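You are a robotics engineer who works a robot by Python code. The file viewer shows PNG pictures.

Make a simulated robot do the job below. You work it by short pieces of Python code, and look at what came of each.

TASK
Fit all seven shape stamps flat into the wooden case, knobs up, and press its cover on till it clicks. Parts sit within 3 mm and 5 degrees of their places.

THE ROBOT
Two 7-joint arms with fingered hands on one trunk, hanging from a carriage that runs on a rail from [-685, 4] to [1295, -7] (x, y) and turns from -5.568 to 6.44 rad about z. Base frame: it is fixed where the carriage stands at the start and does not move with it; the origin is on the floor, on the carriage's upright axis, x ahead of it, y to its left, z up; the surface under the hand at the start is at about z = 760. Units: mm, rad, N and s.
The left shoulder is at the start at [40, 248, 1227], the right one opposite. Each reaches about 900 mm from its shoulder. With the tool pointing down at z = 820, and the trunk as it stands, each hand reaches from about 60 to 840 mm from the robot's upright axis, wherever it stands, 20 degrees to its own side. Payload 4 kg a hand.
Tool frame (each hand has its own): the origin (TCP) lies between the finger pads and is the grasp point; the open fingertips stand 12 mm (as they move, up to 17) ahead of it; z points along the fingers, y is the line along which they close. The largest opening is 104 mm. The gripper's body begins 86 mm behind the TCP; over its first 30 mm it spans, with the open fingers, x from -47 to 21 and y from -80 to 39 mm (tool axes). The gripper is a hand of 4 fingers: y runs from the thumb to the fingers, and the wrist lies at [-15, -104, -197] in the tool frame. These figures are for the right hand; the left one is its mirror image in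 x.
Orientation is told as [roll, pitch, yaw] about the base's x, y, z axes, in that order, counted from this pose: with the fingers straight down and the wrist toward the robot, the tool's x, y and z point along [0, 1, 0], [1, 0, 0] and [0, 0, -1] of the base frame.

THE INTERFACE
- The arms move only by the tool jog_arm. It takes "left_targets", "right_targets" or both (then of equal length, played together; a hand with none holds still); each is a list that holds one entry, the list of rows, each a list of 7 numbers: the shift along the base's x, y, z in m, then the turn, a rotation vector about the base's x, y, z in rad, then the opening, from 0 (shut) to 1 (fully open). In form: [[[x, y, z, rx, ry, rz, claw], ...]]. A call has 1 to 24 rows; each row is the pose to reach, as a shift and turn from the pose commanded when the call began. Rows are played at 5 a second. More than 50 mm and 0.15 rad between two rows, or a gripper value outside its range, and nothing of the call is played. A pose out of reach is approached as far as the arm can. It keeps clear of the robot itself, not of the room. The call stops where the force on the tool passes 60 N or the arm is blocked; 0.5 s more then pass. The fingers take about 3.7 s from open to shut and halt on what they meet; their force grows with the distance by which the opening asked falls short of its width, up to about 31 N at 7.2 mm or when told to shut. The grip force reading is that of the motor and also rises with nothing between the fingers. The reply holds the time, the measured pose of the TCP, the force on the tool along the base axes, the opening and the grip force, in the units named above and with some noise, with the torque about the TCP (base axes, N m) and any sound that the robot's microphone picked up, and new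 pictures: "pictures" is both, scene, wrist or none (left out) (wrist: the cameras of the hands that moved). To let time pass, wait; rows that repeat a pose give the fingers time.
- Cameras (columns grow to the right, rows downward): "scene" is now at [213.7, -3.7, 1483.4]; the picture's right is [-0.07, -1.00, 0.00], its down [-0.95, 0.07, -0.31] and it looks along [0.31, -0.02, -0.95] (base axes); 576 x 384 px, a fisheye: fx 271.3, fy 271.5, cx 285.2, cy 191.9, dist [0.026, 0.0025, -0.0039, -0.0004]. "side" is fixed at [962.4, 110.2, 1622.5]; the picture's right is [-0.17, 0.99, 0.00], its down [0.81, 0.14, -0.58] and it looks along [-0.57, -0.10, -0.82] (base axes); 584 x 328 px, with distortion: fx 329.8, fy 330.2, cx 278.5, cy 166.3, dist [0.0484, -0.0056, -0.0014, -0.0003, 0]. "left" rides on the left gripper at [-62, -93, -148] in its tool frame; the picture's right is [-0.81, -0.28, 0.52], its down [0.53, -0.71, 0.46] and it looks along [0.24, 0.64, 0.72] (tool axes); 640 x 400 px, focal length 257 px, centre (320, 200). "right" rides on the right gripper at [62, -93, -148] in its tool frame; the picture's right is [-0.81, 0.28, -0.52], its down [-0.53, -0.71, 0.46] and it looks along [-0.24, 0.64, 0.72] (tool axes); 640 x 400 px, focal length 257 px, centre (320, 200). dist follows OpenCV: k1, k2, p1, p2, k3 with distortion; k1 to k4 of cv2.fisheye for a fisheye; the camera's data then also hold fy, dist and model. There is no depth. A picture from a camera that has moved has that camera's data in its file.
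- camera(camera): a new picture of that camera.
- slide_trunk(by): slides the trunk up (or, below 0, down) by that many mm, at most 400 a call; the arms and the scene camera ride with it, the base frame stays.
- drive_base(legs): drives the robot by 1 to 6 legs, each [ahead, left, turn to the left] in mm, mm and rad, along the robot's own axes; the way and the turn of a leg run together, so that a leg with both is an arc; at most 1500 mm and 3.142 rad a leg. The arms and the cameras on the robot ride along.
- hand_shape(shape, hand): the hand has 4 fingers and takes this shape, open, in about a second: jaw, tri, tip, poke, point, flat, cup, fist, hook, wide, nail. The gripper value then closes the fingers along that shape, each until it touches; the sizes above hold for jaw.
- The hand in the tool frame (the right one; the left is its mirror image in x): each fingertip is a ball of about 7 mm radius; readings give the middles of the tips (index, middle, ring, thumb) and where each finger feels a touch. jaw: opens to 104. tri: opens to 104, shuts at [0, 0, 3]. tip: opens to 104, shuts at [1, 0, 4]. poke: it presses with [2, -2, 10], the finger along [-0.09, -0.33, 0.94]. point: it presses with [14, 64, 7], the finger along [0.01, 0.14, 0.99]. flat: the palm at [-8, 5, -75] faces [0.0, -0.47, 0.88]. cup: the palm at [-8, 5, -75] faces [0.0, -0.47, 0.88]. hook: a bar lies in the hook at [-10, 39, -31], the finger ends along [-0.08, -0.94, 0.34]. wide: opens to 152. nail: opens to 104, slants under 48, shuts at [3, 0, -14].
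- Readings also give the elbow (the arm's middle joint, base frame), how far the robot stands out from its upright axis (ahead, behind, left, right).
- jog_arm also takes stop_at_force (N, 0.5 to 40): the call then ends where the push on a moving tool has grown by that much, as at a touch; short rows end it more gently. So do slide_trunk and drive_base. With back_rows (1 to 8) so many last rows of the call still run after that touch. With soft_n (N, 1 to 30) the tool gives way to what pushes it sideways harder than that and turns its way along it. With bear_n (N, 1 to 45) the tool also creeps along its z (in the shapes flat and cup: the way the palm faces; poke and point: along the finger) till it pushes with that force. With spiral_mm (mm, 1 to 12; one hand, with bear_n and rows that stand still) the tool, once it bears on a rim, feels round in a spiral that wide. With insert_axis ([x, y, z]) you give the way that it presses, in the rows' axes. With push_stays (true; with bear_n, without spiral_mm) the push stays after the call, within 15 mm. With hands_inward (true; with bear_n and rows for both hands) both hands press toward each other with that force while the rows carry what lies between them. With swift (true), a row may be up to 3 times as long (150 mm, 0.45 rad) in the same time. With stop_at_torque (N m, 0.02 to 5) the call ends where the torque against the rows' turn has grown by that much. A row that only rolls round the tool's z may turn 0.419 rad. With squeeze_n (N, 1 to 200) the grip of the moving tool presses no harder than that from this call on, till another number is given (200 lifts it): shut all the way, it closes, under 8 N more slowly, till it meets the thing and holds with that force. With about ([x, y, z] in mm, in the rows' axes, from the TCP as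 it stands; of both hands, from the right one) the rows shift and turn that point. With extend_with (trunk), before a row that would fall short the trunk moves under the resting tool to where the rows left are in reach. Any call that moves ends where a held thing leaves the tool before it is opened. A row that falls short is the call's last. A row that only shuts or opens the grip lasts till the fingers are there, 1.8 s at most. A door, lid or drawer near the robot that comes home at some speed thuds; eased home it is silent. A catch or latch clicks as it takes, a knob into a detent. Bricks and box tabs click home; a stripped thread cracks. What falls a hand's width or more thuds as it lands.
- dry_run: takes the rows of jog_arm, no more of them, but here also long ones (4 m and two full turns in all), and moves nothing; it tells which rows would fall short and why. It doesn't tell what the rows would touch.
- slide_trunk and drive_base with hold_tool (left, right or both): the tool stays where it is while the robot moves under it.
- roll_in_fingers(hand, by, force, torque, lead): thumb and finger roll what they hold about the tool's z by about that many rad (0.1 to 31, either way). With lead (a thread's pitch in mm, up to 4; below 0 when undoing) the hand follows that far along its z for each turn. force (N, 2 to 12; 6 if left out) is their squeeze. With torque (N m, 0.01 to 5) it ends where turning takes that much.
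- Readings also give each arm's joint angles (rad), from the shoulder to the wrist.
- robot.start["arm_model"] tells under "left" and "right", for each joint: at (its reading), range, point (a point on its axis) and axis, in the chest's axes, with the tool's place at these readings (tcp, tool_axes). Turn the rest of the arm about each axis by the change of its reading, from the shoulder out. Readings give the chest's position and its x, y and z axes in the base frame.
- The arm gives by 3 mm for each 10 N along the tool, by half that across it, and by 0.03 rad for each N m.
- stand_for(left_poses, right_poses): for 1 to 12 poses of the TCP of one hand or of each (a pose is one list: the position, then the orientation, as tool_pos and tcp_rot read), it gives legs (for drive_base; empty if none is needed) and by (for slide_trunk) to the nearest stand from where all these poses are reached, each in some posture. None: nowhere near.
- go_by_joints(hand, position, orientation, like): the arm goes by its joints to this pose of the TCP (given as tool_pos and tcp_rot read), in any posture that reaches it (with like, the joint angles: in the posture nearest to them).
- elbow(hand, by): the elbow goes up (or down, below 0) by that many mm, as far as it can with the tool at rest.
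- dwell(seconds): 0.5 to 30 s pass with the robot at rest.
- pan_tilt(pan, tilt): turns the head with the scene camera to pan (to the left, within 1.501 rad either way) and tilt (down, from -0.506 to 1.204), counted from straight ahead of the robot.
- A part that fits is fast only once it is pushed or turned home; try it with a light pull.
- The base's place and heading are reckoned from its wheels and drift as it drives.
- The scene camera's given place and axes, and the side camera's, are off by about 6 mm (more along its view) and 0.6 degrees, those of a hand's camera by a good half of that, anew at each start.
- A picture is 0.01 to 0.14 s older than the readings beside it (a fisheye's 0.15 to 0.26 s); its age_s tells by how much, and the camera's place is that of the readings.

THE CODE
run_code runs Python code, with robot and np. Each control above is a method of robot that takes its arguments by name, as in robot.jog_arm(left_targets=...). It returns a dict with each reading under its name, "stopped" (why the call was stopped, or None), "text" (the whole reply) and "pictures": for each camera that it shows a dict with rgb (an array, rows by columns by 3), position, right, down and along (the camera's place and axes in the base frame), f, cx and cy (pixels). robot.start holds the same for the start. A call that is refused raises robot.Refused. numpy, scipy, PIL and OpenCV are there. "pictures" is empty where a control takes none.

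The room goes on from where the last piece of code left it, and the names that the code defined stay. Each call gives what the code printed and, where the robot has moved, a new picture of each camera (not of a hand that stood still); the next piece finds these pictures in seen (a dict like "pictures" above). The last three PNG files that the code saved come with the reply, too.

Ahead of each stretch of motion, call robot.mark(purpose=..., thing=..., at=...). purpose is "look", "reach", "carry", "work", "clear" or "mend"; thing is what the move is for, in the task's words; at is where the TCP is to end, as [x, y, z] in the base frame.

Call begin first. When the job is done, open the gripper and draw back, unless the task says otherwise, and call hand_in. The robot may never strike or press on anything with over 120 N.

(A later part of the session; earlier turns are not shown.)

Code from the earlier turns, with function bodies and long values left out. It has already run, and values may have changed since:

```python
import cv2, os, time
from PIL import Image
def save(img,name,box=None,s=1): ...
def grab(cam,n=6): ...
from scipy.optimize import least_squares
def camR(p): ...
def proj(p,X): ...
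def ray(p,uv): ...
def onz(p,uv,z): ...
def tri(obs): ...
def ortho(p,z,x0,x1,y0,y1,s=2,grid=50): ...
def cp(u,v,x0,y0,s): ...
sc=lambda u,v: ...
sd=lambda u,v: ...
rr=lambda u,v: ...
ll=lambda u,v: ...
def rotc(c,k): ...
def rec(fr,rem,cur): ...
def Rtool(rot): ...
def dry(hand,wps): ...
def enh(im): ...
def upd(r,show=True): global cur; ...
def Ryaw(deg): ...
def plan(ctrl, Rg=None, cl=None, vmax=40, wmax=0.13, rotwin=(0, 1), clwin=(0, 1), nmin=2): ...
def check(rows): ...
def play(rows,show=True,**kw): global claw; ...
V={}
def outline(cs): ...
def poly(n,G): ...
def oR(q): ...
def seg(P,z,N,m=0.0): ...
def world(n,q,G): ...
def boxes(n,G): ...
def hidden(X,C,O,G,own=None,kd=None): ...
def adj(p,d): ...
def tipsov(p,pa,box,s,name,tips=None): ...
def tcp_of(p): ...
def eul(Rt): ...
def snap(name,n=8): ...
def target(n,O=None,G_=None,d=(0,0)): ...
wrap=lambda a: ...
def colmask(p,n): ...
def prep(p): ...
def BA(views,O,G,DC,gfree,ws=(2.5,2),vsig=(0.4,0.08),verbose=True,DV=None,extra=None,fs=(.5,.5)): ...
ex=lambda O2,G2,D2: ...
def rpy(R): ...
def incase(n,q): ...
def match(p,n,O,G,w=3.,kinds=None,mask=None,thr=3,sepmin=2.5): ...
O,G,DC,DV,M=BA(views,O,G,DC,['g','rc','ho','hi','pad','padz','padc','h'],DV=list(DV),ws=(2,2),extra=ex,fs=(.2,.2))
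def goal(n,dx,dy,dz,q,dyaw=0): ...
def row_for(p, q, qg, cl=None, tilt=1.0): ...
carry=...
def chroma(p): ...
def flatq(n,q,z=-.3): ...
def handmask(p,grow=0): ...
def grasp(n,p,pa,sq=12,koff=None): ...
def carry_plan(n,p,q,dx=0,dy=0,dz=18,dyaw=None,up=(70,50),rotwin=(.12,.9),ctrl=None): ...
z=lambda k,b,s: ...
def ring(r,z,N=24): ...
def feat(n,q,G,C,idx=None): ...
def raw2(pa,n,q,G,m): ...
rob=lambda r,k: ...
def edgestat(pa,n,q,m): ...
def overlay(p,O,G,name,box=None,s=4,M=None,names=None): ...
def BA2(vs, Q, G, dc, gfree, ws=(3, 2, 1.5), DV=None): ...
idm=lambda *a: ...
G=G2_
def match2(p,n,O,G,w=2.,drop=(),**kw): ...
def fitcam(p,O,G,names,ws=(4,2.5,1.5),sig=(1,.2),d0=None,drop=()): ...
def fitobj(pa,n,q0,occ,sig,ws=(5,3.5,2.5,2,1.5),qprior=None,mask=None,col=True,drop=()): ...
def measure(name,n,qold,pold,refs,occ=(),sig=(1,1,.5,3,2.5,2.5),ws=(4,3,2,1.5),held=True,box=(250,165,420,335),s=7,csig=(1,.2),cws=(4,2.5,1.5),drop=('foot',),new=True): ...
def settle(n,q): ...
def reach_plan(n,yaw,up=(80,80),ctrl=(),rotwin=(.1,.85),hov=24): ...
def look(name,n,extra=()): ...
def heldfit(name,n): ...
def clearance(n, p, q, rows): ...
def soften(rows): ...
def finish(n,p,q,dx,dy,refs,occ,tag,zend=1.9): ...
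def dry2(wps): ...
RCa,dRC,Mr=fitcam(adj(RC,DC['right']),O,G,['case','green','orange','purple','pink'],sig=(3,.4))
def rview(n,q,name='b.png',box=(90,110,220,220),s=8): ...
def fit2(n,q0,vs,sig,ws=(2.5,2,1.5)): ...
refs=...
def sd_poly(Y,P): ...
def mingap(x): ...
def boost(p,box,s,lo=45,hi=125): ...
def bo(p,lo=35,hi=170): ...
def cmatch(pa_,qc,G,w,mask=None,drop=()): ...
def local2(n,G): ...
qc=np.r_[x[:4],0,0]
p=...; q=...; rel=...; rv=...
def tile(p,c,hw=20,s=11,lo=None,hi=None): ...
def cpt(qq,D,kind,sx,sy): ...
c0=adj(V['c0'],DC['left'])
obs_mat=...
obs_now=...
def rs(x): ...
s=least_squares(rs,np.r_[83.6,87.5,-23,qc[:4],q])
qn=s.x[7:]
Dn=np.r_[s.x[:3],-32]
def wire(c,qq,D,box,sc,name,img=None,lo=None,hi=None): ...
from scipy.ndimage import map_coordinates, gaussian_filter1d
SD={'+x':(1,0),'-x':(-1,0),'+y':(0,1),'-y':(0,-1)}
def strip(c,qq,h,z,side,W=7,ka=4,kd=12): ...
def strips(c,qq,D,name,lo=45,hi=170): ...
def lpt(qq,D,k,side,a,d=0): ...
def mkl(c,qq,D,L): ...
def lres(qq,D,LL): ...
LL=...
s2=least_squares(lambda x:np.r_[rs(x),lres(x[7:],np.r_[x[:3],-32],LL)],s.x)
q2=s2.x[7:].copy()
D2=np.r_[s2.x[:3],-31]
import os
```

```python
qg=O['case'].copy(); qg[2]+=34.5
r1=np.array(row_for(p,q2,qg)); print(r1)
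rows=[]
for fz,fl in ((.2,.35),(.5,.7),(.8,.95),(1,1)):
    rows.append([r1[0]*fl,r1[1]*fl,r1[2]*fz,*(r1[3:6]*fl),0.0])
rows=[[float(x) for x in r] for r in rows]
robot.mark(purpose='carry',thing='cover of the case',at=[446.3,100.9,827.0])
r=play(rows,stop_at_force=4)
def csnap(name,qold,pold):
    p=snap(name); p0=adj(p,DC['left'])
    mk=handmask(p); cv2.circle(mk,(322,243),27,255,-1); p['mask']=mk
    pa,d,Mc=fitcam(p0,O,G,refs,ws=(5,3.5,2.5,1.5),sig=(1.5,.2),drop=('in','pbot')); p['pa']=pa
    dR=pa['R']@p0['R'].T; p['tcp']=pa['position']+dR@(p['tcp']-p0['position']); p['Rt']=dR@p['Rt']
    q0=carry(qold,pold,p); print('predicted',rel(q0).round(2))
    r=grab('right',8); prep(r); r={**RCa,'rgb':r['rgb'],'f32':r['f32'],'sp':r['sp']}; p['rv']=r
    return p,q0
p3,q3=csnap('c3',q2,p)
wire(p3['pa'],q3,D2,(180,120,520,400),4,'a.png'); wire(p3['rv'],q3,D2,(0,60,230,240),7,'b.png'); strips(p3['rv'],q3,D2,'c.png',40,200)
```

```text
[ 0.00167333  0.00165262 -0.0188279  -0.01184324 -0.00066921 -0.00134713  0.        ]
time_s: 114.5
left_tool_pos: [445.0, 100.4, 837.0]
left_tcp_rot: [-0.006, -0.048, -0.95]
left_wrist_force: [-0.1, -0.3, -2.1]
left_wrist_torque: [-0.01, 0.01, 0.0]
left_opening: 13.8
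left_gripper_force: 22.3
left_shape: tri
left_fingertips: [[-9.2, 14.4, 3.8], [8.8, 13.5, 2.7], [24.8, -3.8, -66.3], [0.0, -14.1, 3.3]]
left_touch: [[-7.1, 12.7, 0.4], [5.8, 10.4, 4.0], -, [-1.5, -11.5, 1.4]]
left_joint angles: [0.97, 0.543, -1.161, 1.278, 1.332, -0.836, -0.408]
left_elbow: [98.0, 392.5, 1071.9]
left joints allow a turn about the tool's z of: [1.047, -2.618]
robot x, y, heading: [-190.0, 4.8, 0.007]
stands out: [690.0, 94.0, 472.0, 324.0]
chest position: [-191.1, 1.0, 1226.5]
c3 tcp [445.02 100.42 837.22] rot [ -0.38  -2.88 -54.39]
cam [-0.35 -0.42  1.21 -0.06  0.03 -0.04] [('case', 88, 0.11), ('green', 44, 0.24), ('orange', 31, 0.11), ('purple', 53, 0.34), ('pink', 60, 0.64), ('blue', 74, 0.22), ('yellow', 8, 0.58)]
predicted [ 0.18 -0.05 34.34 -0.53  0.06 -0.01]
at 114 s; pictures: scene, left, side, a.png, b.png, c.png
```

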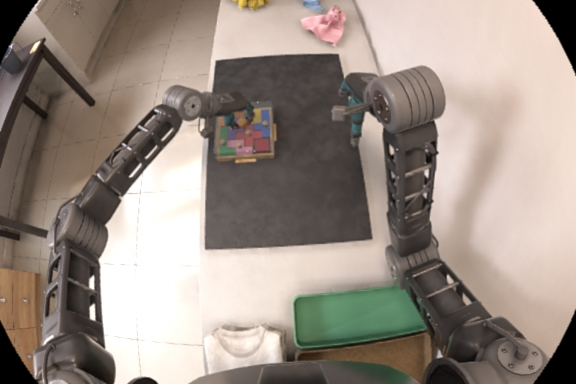

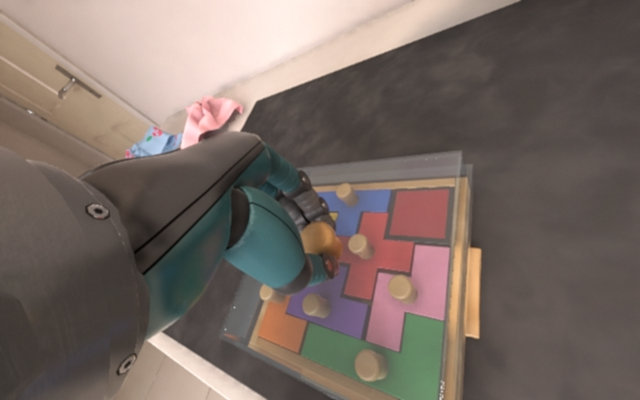

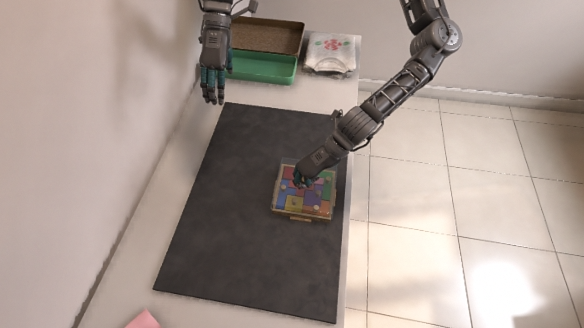

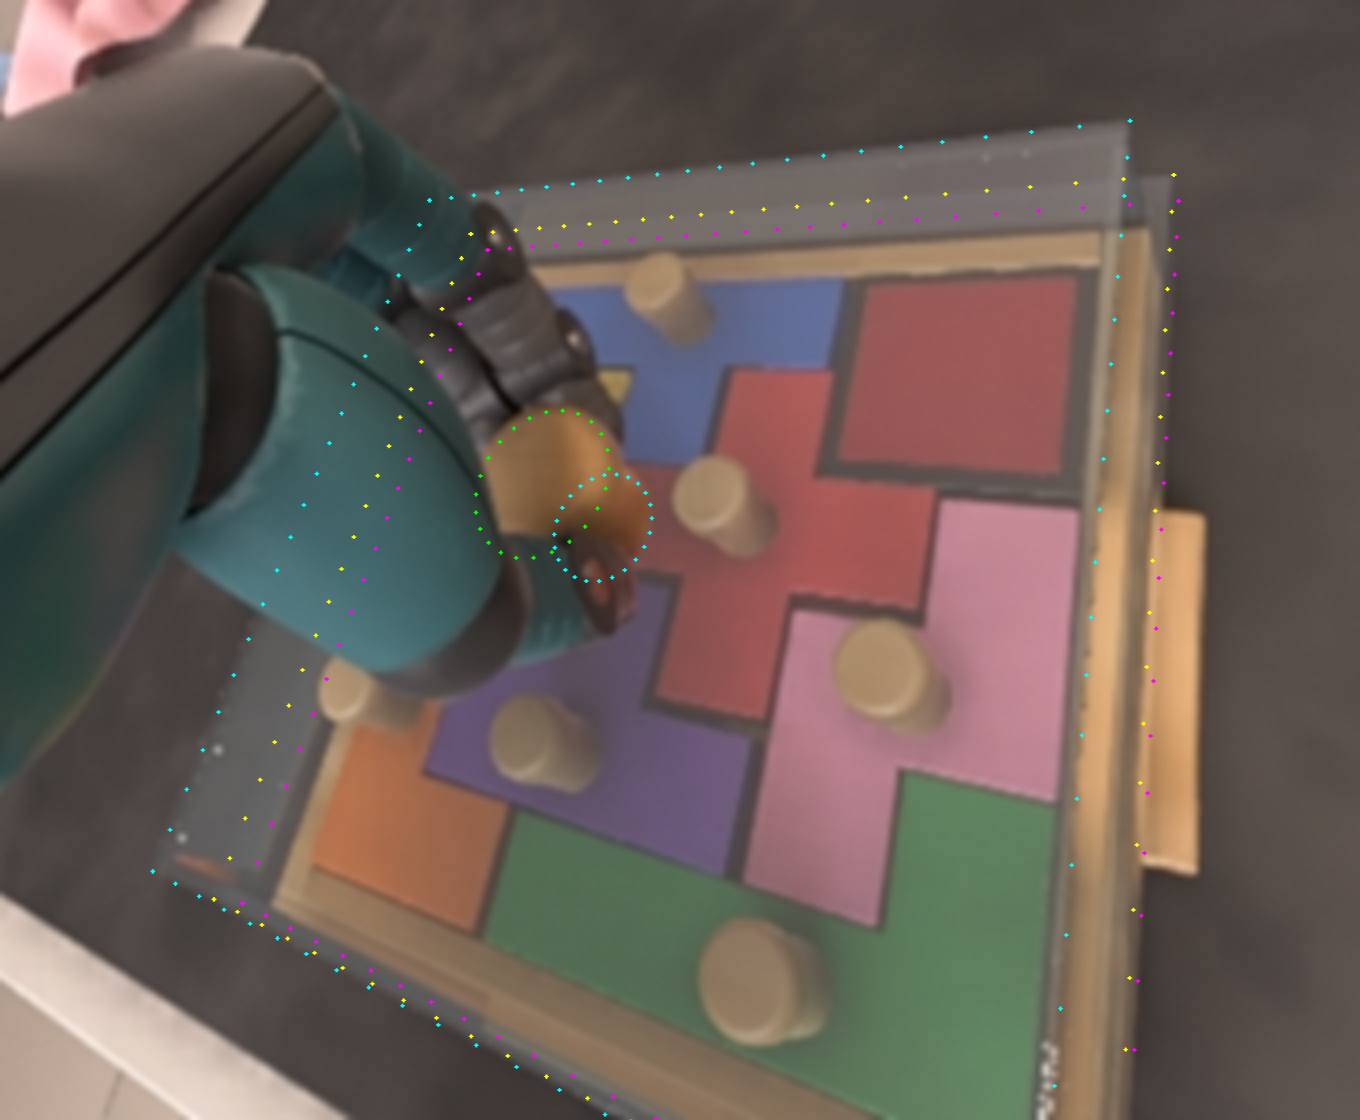

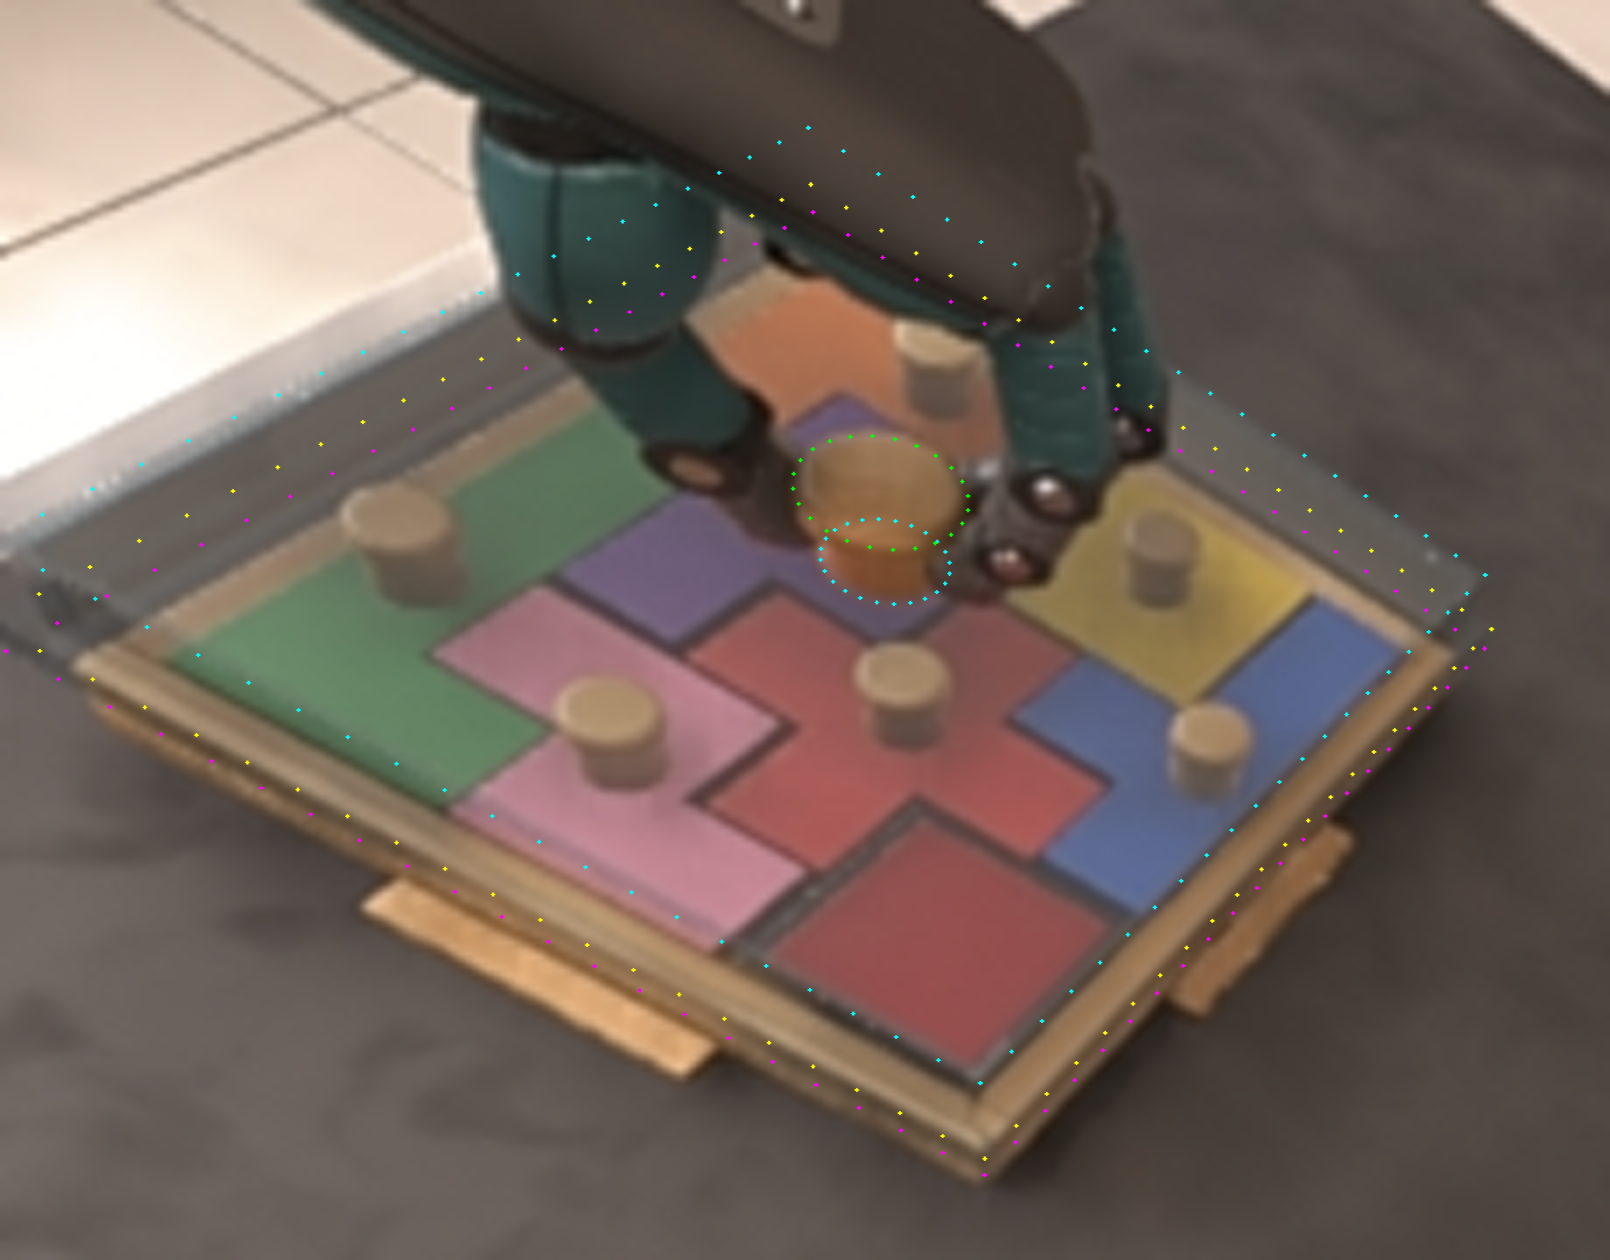

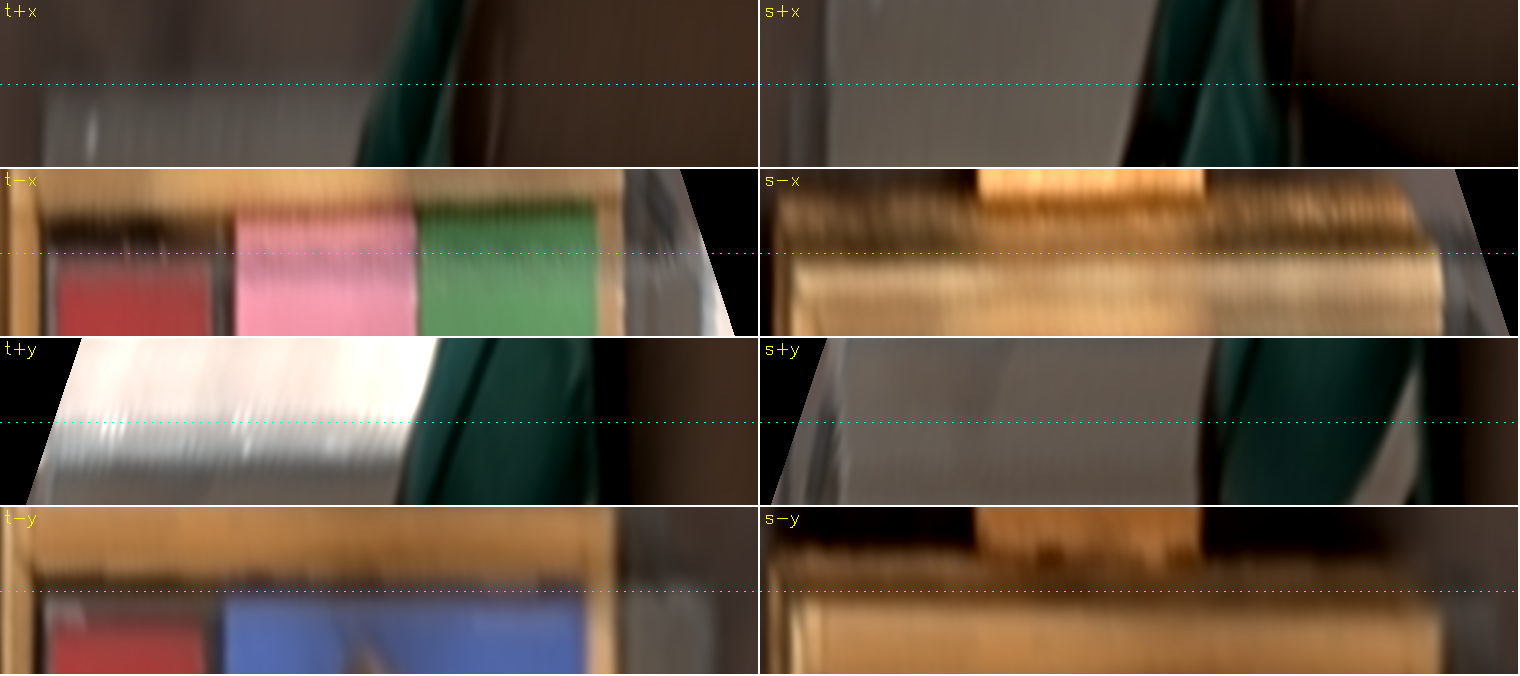

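```python
qg=O['case'].copy(); qg[2]=q3[2]
r1=np.array(row_for(p3,q3,qg)); print(r1)
rows=[]
for dz,fl in ((.8,.6),(1.8,1),(3.2,1),(4.8,1),(6.4,1),(8,1),(9.5,1),(11,1),(12.5,1)):
    rows.append([r1[0]*fl,r1[1]*fl,-dz/1000,*(r1[3:6]*fl),0.0])
rows=[[float(x) for x in r] for r in rows]
r=play(rows,stop_at_force=5); print(r['stopped']); print([l for l in r['text'].split('\n') if 'sound' in l.lower() or 'hear' in l.lower()])
p4,q4=csnap('c4',q3,p3)
wire(p4['pa'],q4,D2,(180,120,520,400),4,'a.png'); wire(p4['rv'],q4,D2,(0,60,230,240),7,'b.png'); strips(p4['rv'],q4,D2,'c.png',40,200)
```

```text
[-0.0001931   0.00006588 -0.00000247 -0.00111598  0.00013514  0.00920865  0.        ]
time_s: 116.7
left_tool_pos: [446.0, 101.1, 829.2]
left_tcp_rot: [-0.006, -0.046, -0.941]
left_wrist_force: [-0.5, 0.2, 0.4]
left_wrist_torque: [0.07, 0.01, -0.02]
left_opening: 14.0
left_gripper_force: 22.4
left_shape: tri
left_fingertips: [[-9.2, 14.4, 3.8], [8.8, 13.5, 2.7], [24.8, -3.8, -66.3], [0.0, -14.1, 3.3]]
left_touch: [[-7.3, 12.0, 1.0], [5.3, 10.7, 3.9], -, [-2.1, -11.1, 1.2]]
left_joint angles: [0.962, 0.536, -1.162, 1.265, 1.323, -0.826, -0.407]
left_elbow: [96.1, 392.0, 1068.4]
left joints allow a turn about the tool's z of: [0.873, -2.618]
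robot x, y, heading: [-190.0, 4.8, 0.007]
stands out: [690.0, 94.0, 471.0, 324.0]
chest position: [-190.4, 1.4, 1227.7]
stopped in row 9 (left hand): the force on the tool changed by as much as was asked; the commanded pose now lies on the row's line, as far along as the tool got
stopped in row 9 (left hand): the force on the tool changed by as much as was asked; the commanded pose now lies on the row's line, as far along as the tool got
[]
c4 tcp [445.88 100.74 829.17] rot [ -0.32  -2.64 -53.88]
cam [-0.19 -0.38 -0.14  0.12 -0.04 -0.13] [('case', 90, 0.19), ('green', 44, 0.23), ('orange', 30, 0.12), ('purple', 43, 0.3), ('pink', 56, 0.59), ('blue', 77, 0.29), ('yellow', 7, 0.94)]
predicted [ 0.33  0.34 27.42 -0.02  0.1   0.01]
at 117 s; pictures: scene, left, side, a.png, b.png, c.png
```

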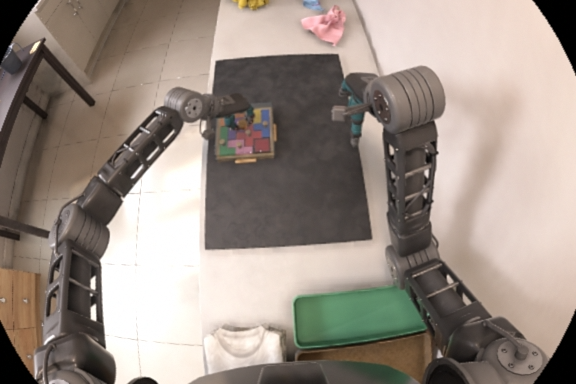

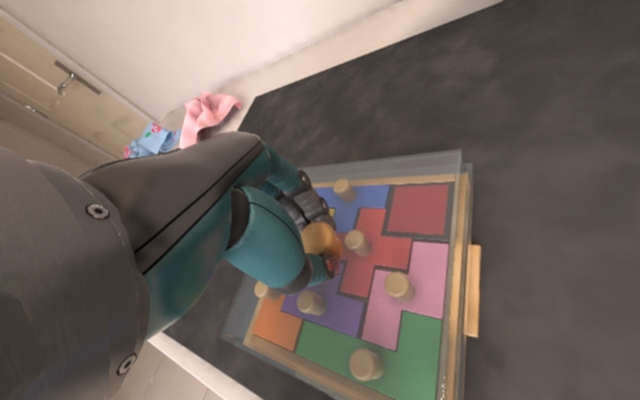

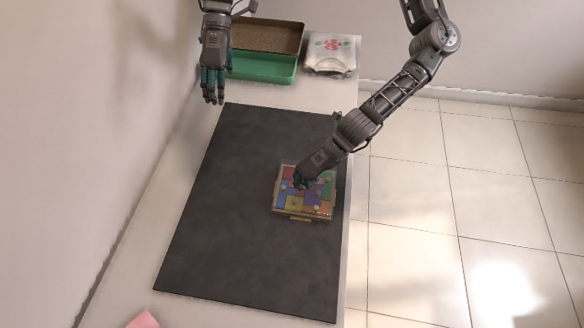

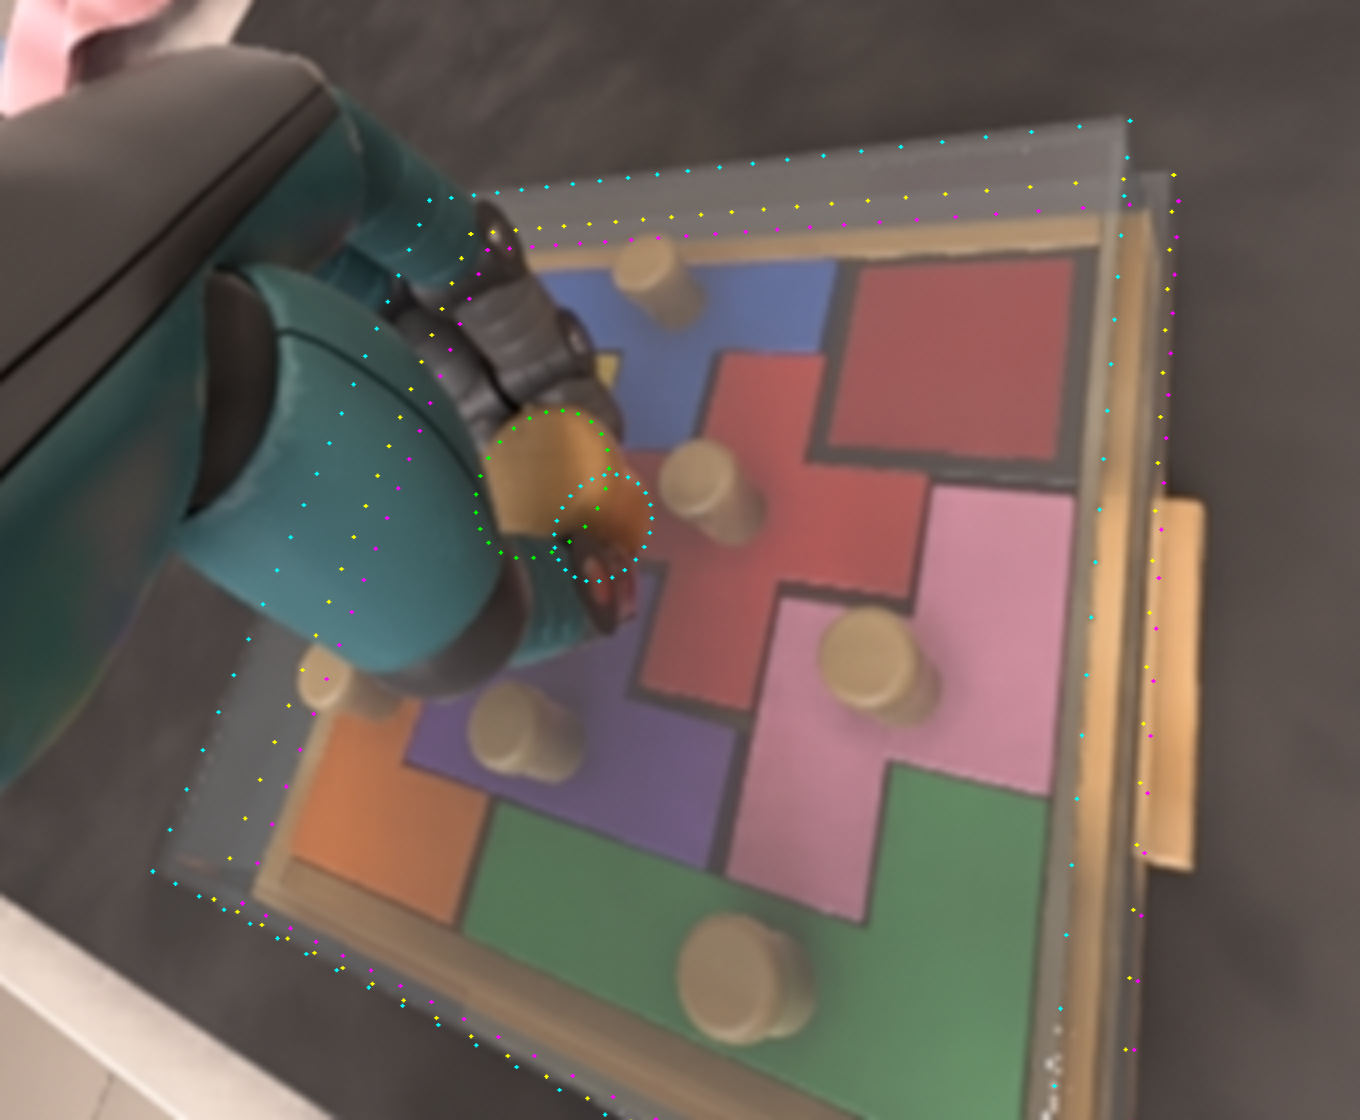

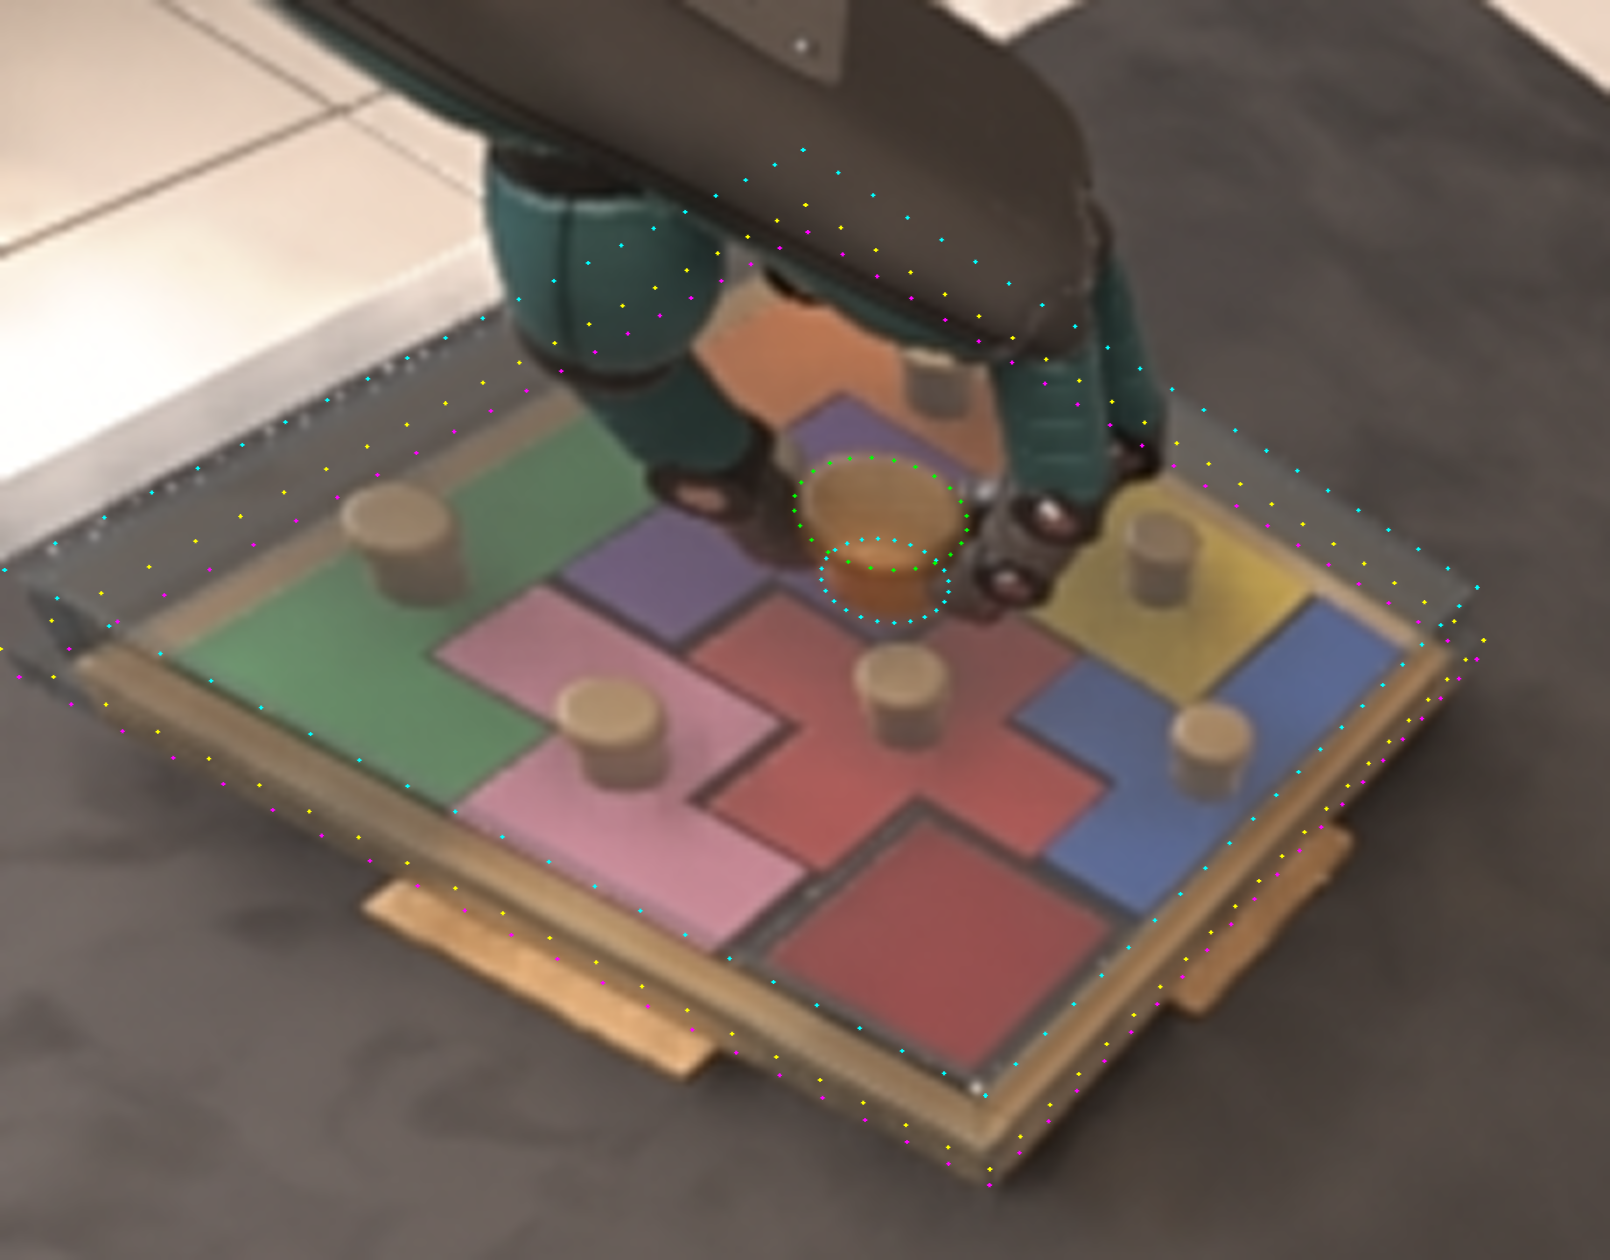

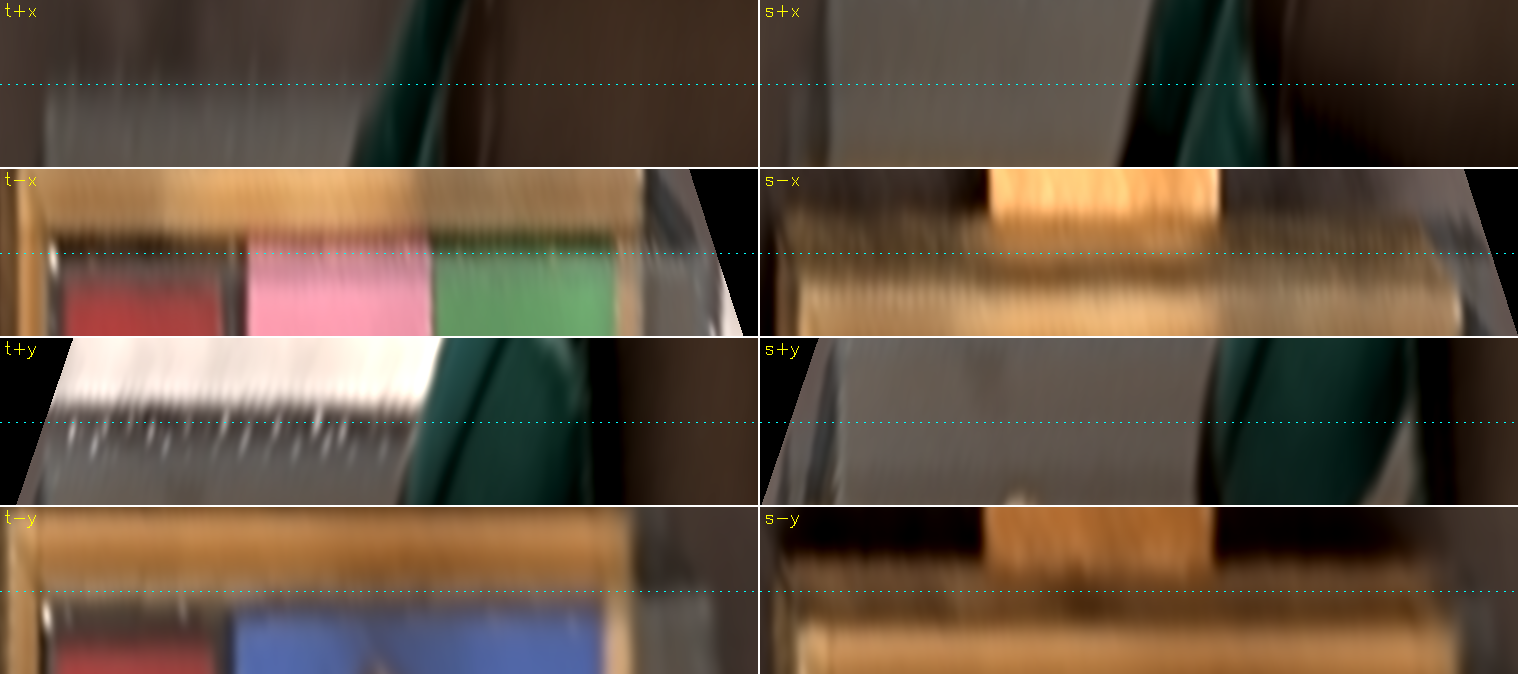

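```python
robot.mark(purpose='work',thing='cover of the case',at=[446.0,101.0,825.0])
rows=[[0.,0.,0.,0.,0.,0.,0.]]*6
try: r=play(rows,bear_n=25,insert_axis=[0,0,-1])
except robot.Refused as e:
    print('refused',e); r=play(rows,bear_n=25)
print('-----'); print('\n'.join(l for l in r['text'].split('\n') if not l.startswith(('left_','right'))))
p5,q5=csnap('c5',q4,p4)
wire(p5['pa'],q5,D2,(180,120,520,400),4,'a.png'); wire(p5['rv'],q5,D2,(0,60,230,240),7,'b.png'); strips(p5['rv'],q4,D2,'c.png',40,200)
```

```text
time_s: 118.1
left_tool_pos: [445.8, 100.0, 828.7]
left_tcp_rot: [-0.009, -0.047, -0.943]
left_wrist_force: [-9.0, 3.2, 25.1]
left_mean force: [-6.41, 2.22, 17.7]
left_wrist_torque: [0.27, 0.34, -0.07]
left_opening: 14.4
left_gripper_force: 22.2
left_shape: tri
left_fingertips: [[-9.2, 14.4, 3.8], [9.6, 13.1, 2.2], [24.8, -3.8, -66.3], [-1.3, -14.1, 1.7]]
left_touch: [[-6.9, 12.0, 1.9], [5.1, 9.9, 5.1], -, [-2.9, -14.6, 6.2]]
left_joint angles: [0.96, 0.525, -1.159, 1.25, 1.328, -0.826, -0.419]
left_elbow: [98.5, 387.0, 1068.9]
left joints allow a turn about the tool's z of: [0.873, -2.618]
robot x, y, heading: [-193.4, 3.6, 0.0]
stands out: [692.0, 94.0, 469.0, 323.0]
chest position: [-190.6, 1.4, 1227.4]
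heard: snap
-----
time_s: 118.1
left joints allow a turn about the tool's z of: [0.873, -2.618]
trunk travel left (down, up): [-349.0, 414.0]
robot x, y, heading: [-193.4, 3.6, 0.0]
stands out: [692.0, 94.0, 469.0, 323.0]
chest position: [-190.6, 1.4, 1227.4]
chest axes: [[1.0, 0.0, 0.0002], [0.0, 1.0, 0.0008], [-0.0002, -0.0008, 1.0]]
head pan, tilt: [-0.07, 1.251]
heard: snap
c5 tcp [447.91  99.27 827.08] rot [ -0.46  -2.73 -54.03]
cam [ 0.08  0.01 -1.96 -0.01  0.04 -0.05] [('case', 87, 0.12), ('green', 44, 0.22), ('orange', 30, 0.08), ('purple', 44, 0.25), ('pink', 57, 0.64), ('blue', 75, 0.24), ('yellow', 7, 0.44)]
predicted [ 0.82  0.2  26.01 -0.2   0.09  0.14]
at 118 s; pictures: scene, side, a.png, b.png, c.png
```

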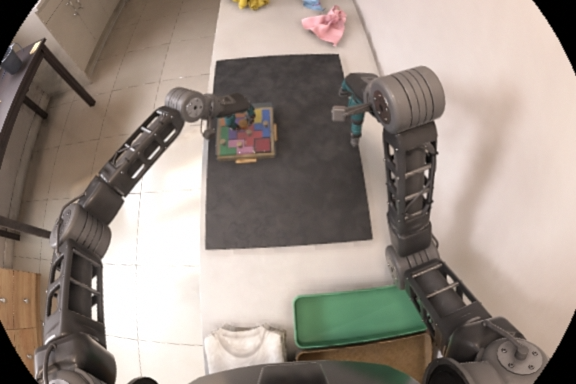

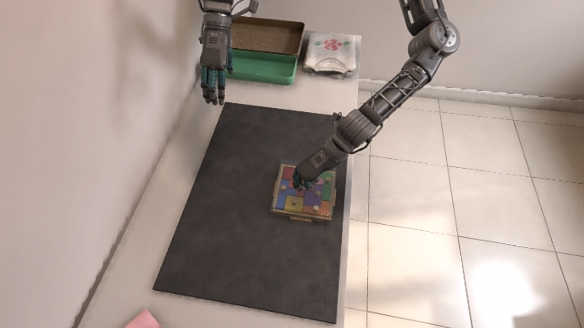

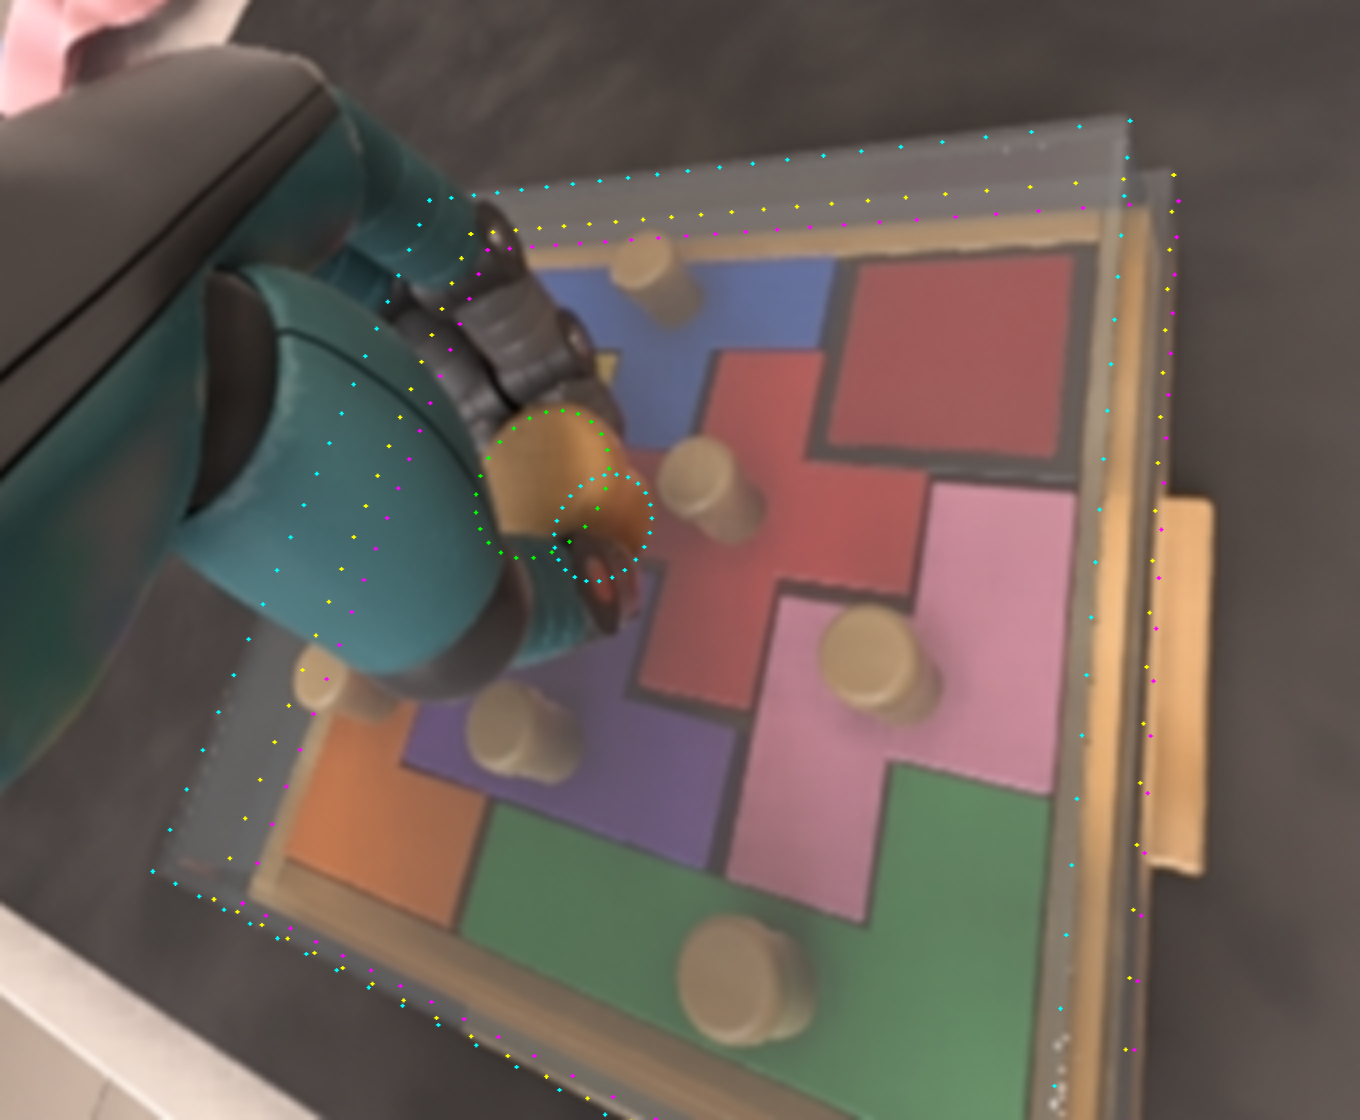

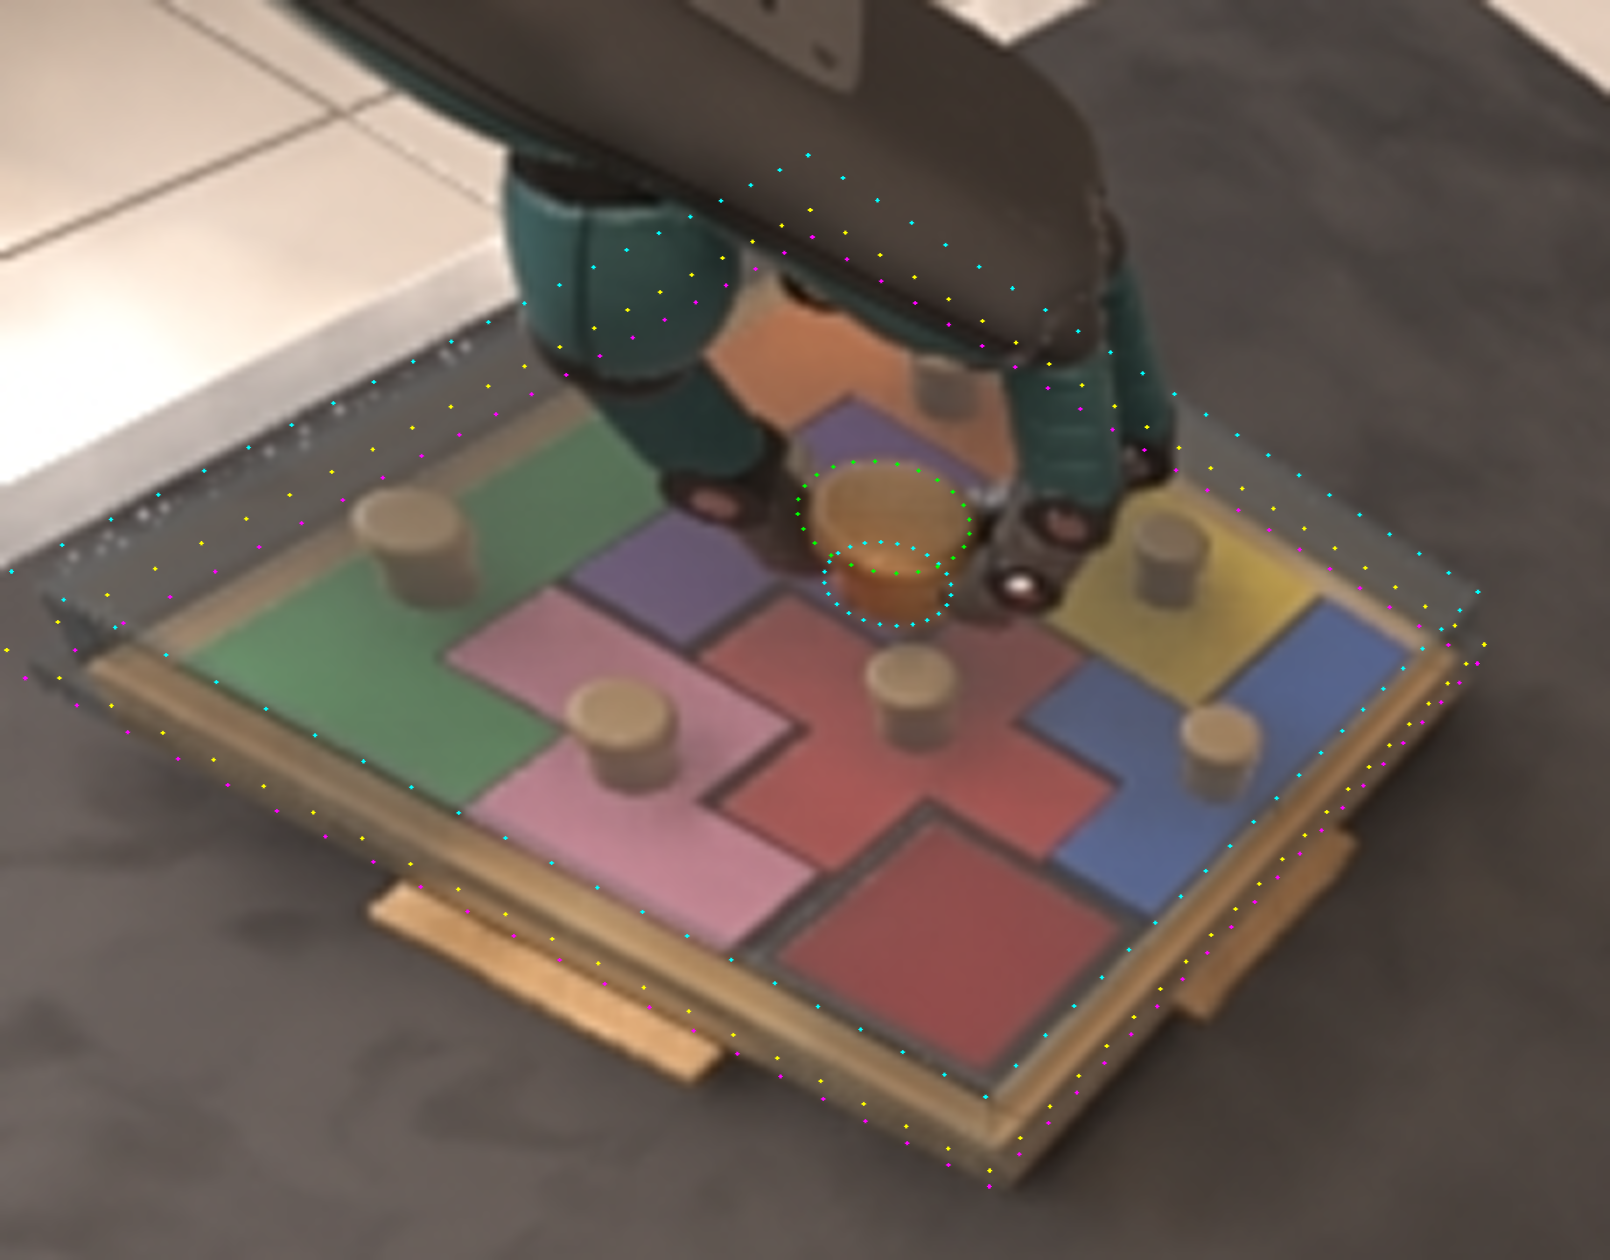

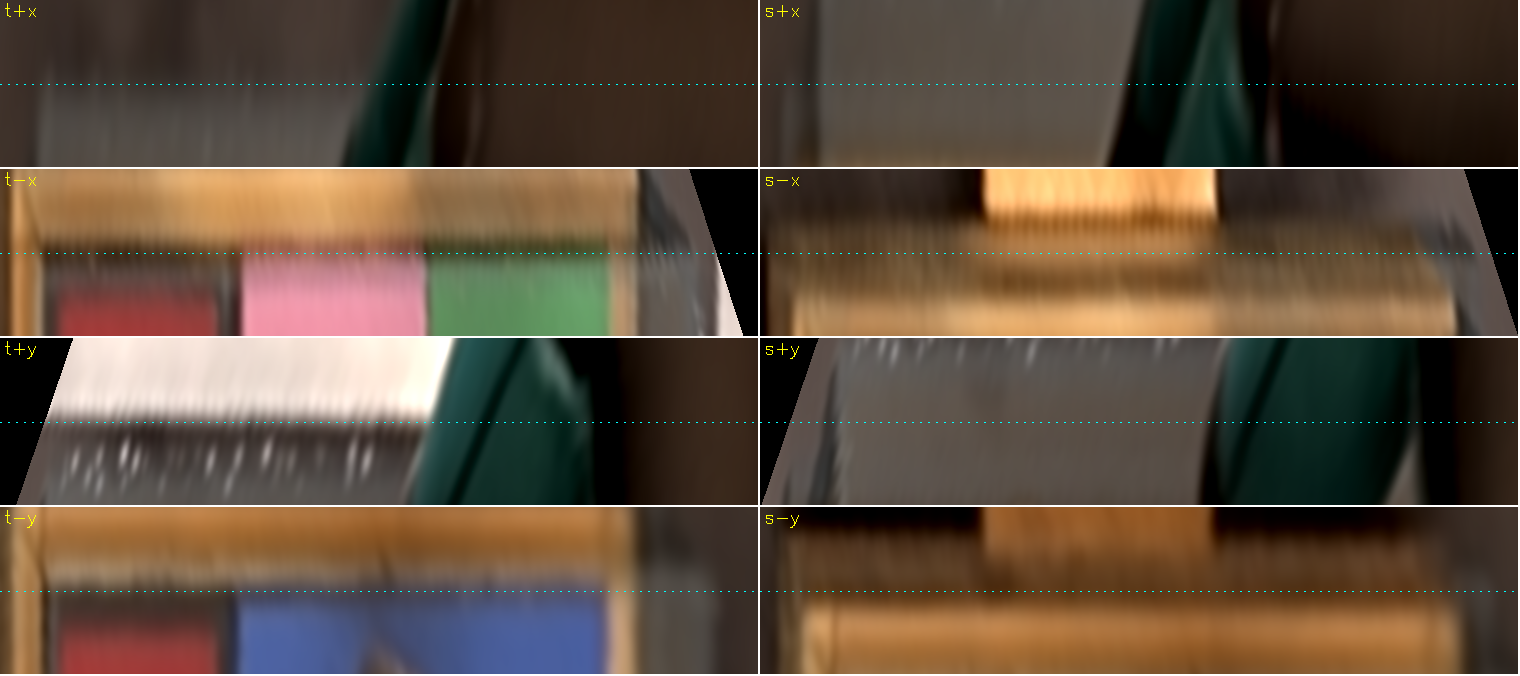

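```python
r=robot.camera(camera='left'); print(r.keys()); print(r['text'])
```

```text
dict_keys(['stopped', 'text', 'taken', 'pictures'])
taken
at 118 s; pictures: none, as the robot has not moved
```

```python
r=robot.dwell(seconds=0.5); upd(r,True)
```

```text
time_s: 118.6
left_tool_pos: [445.8, 100.0, 828.8]
left_tcp_rot: [-0.008, -0.046, -0.944]
left_wrist_force: [-9.1, 3.5, 23.9]
left_mean force: [-9.59, 3.2, 24.02]
left_wrist_torque: [0.25, 0.32, -0.08]
left_opening: 14.4
left_gripper_force: 21.9
left_shape: tri
left_fingertips: [[-9.2, 14.4, 3.8], [9.6, 13.1, 2.2], [24.8, -3.8, -66.3], [-1.3, -14.1, 1.7]]
left_touch: [[-7.2, 11.8, 2.4], [5.2, 10.2, 5.0], -, [-3.1, -13.7, 5.6]]
left_joint angles: [0.96, 0.525, -1.159, 1.25, 1.328, -0.826, -0.419]
left_elbow: [98.5, 387.0, 1068.9]
robot x, y, heading: [-193.3, 3.6, 0.0]
stands out: [692.0, 94.0, 469.0, 323.0]
chest position: [-190.5, 1.4, 1227.3]
at 119 s; pictures: scene, side
```

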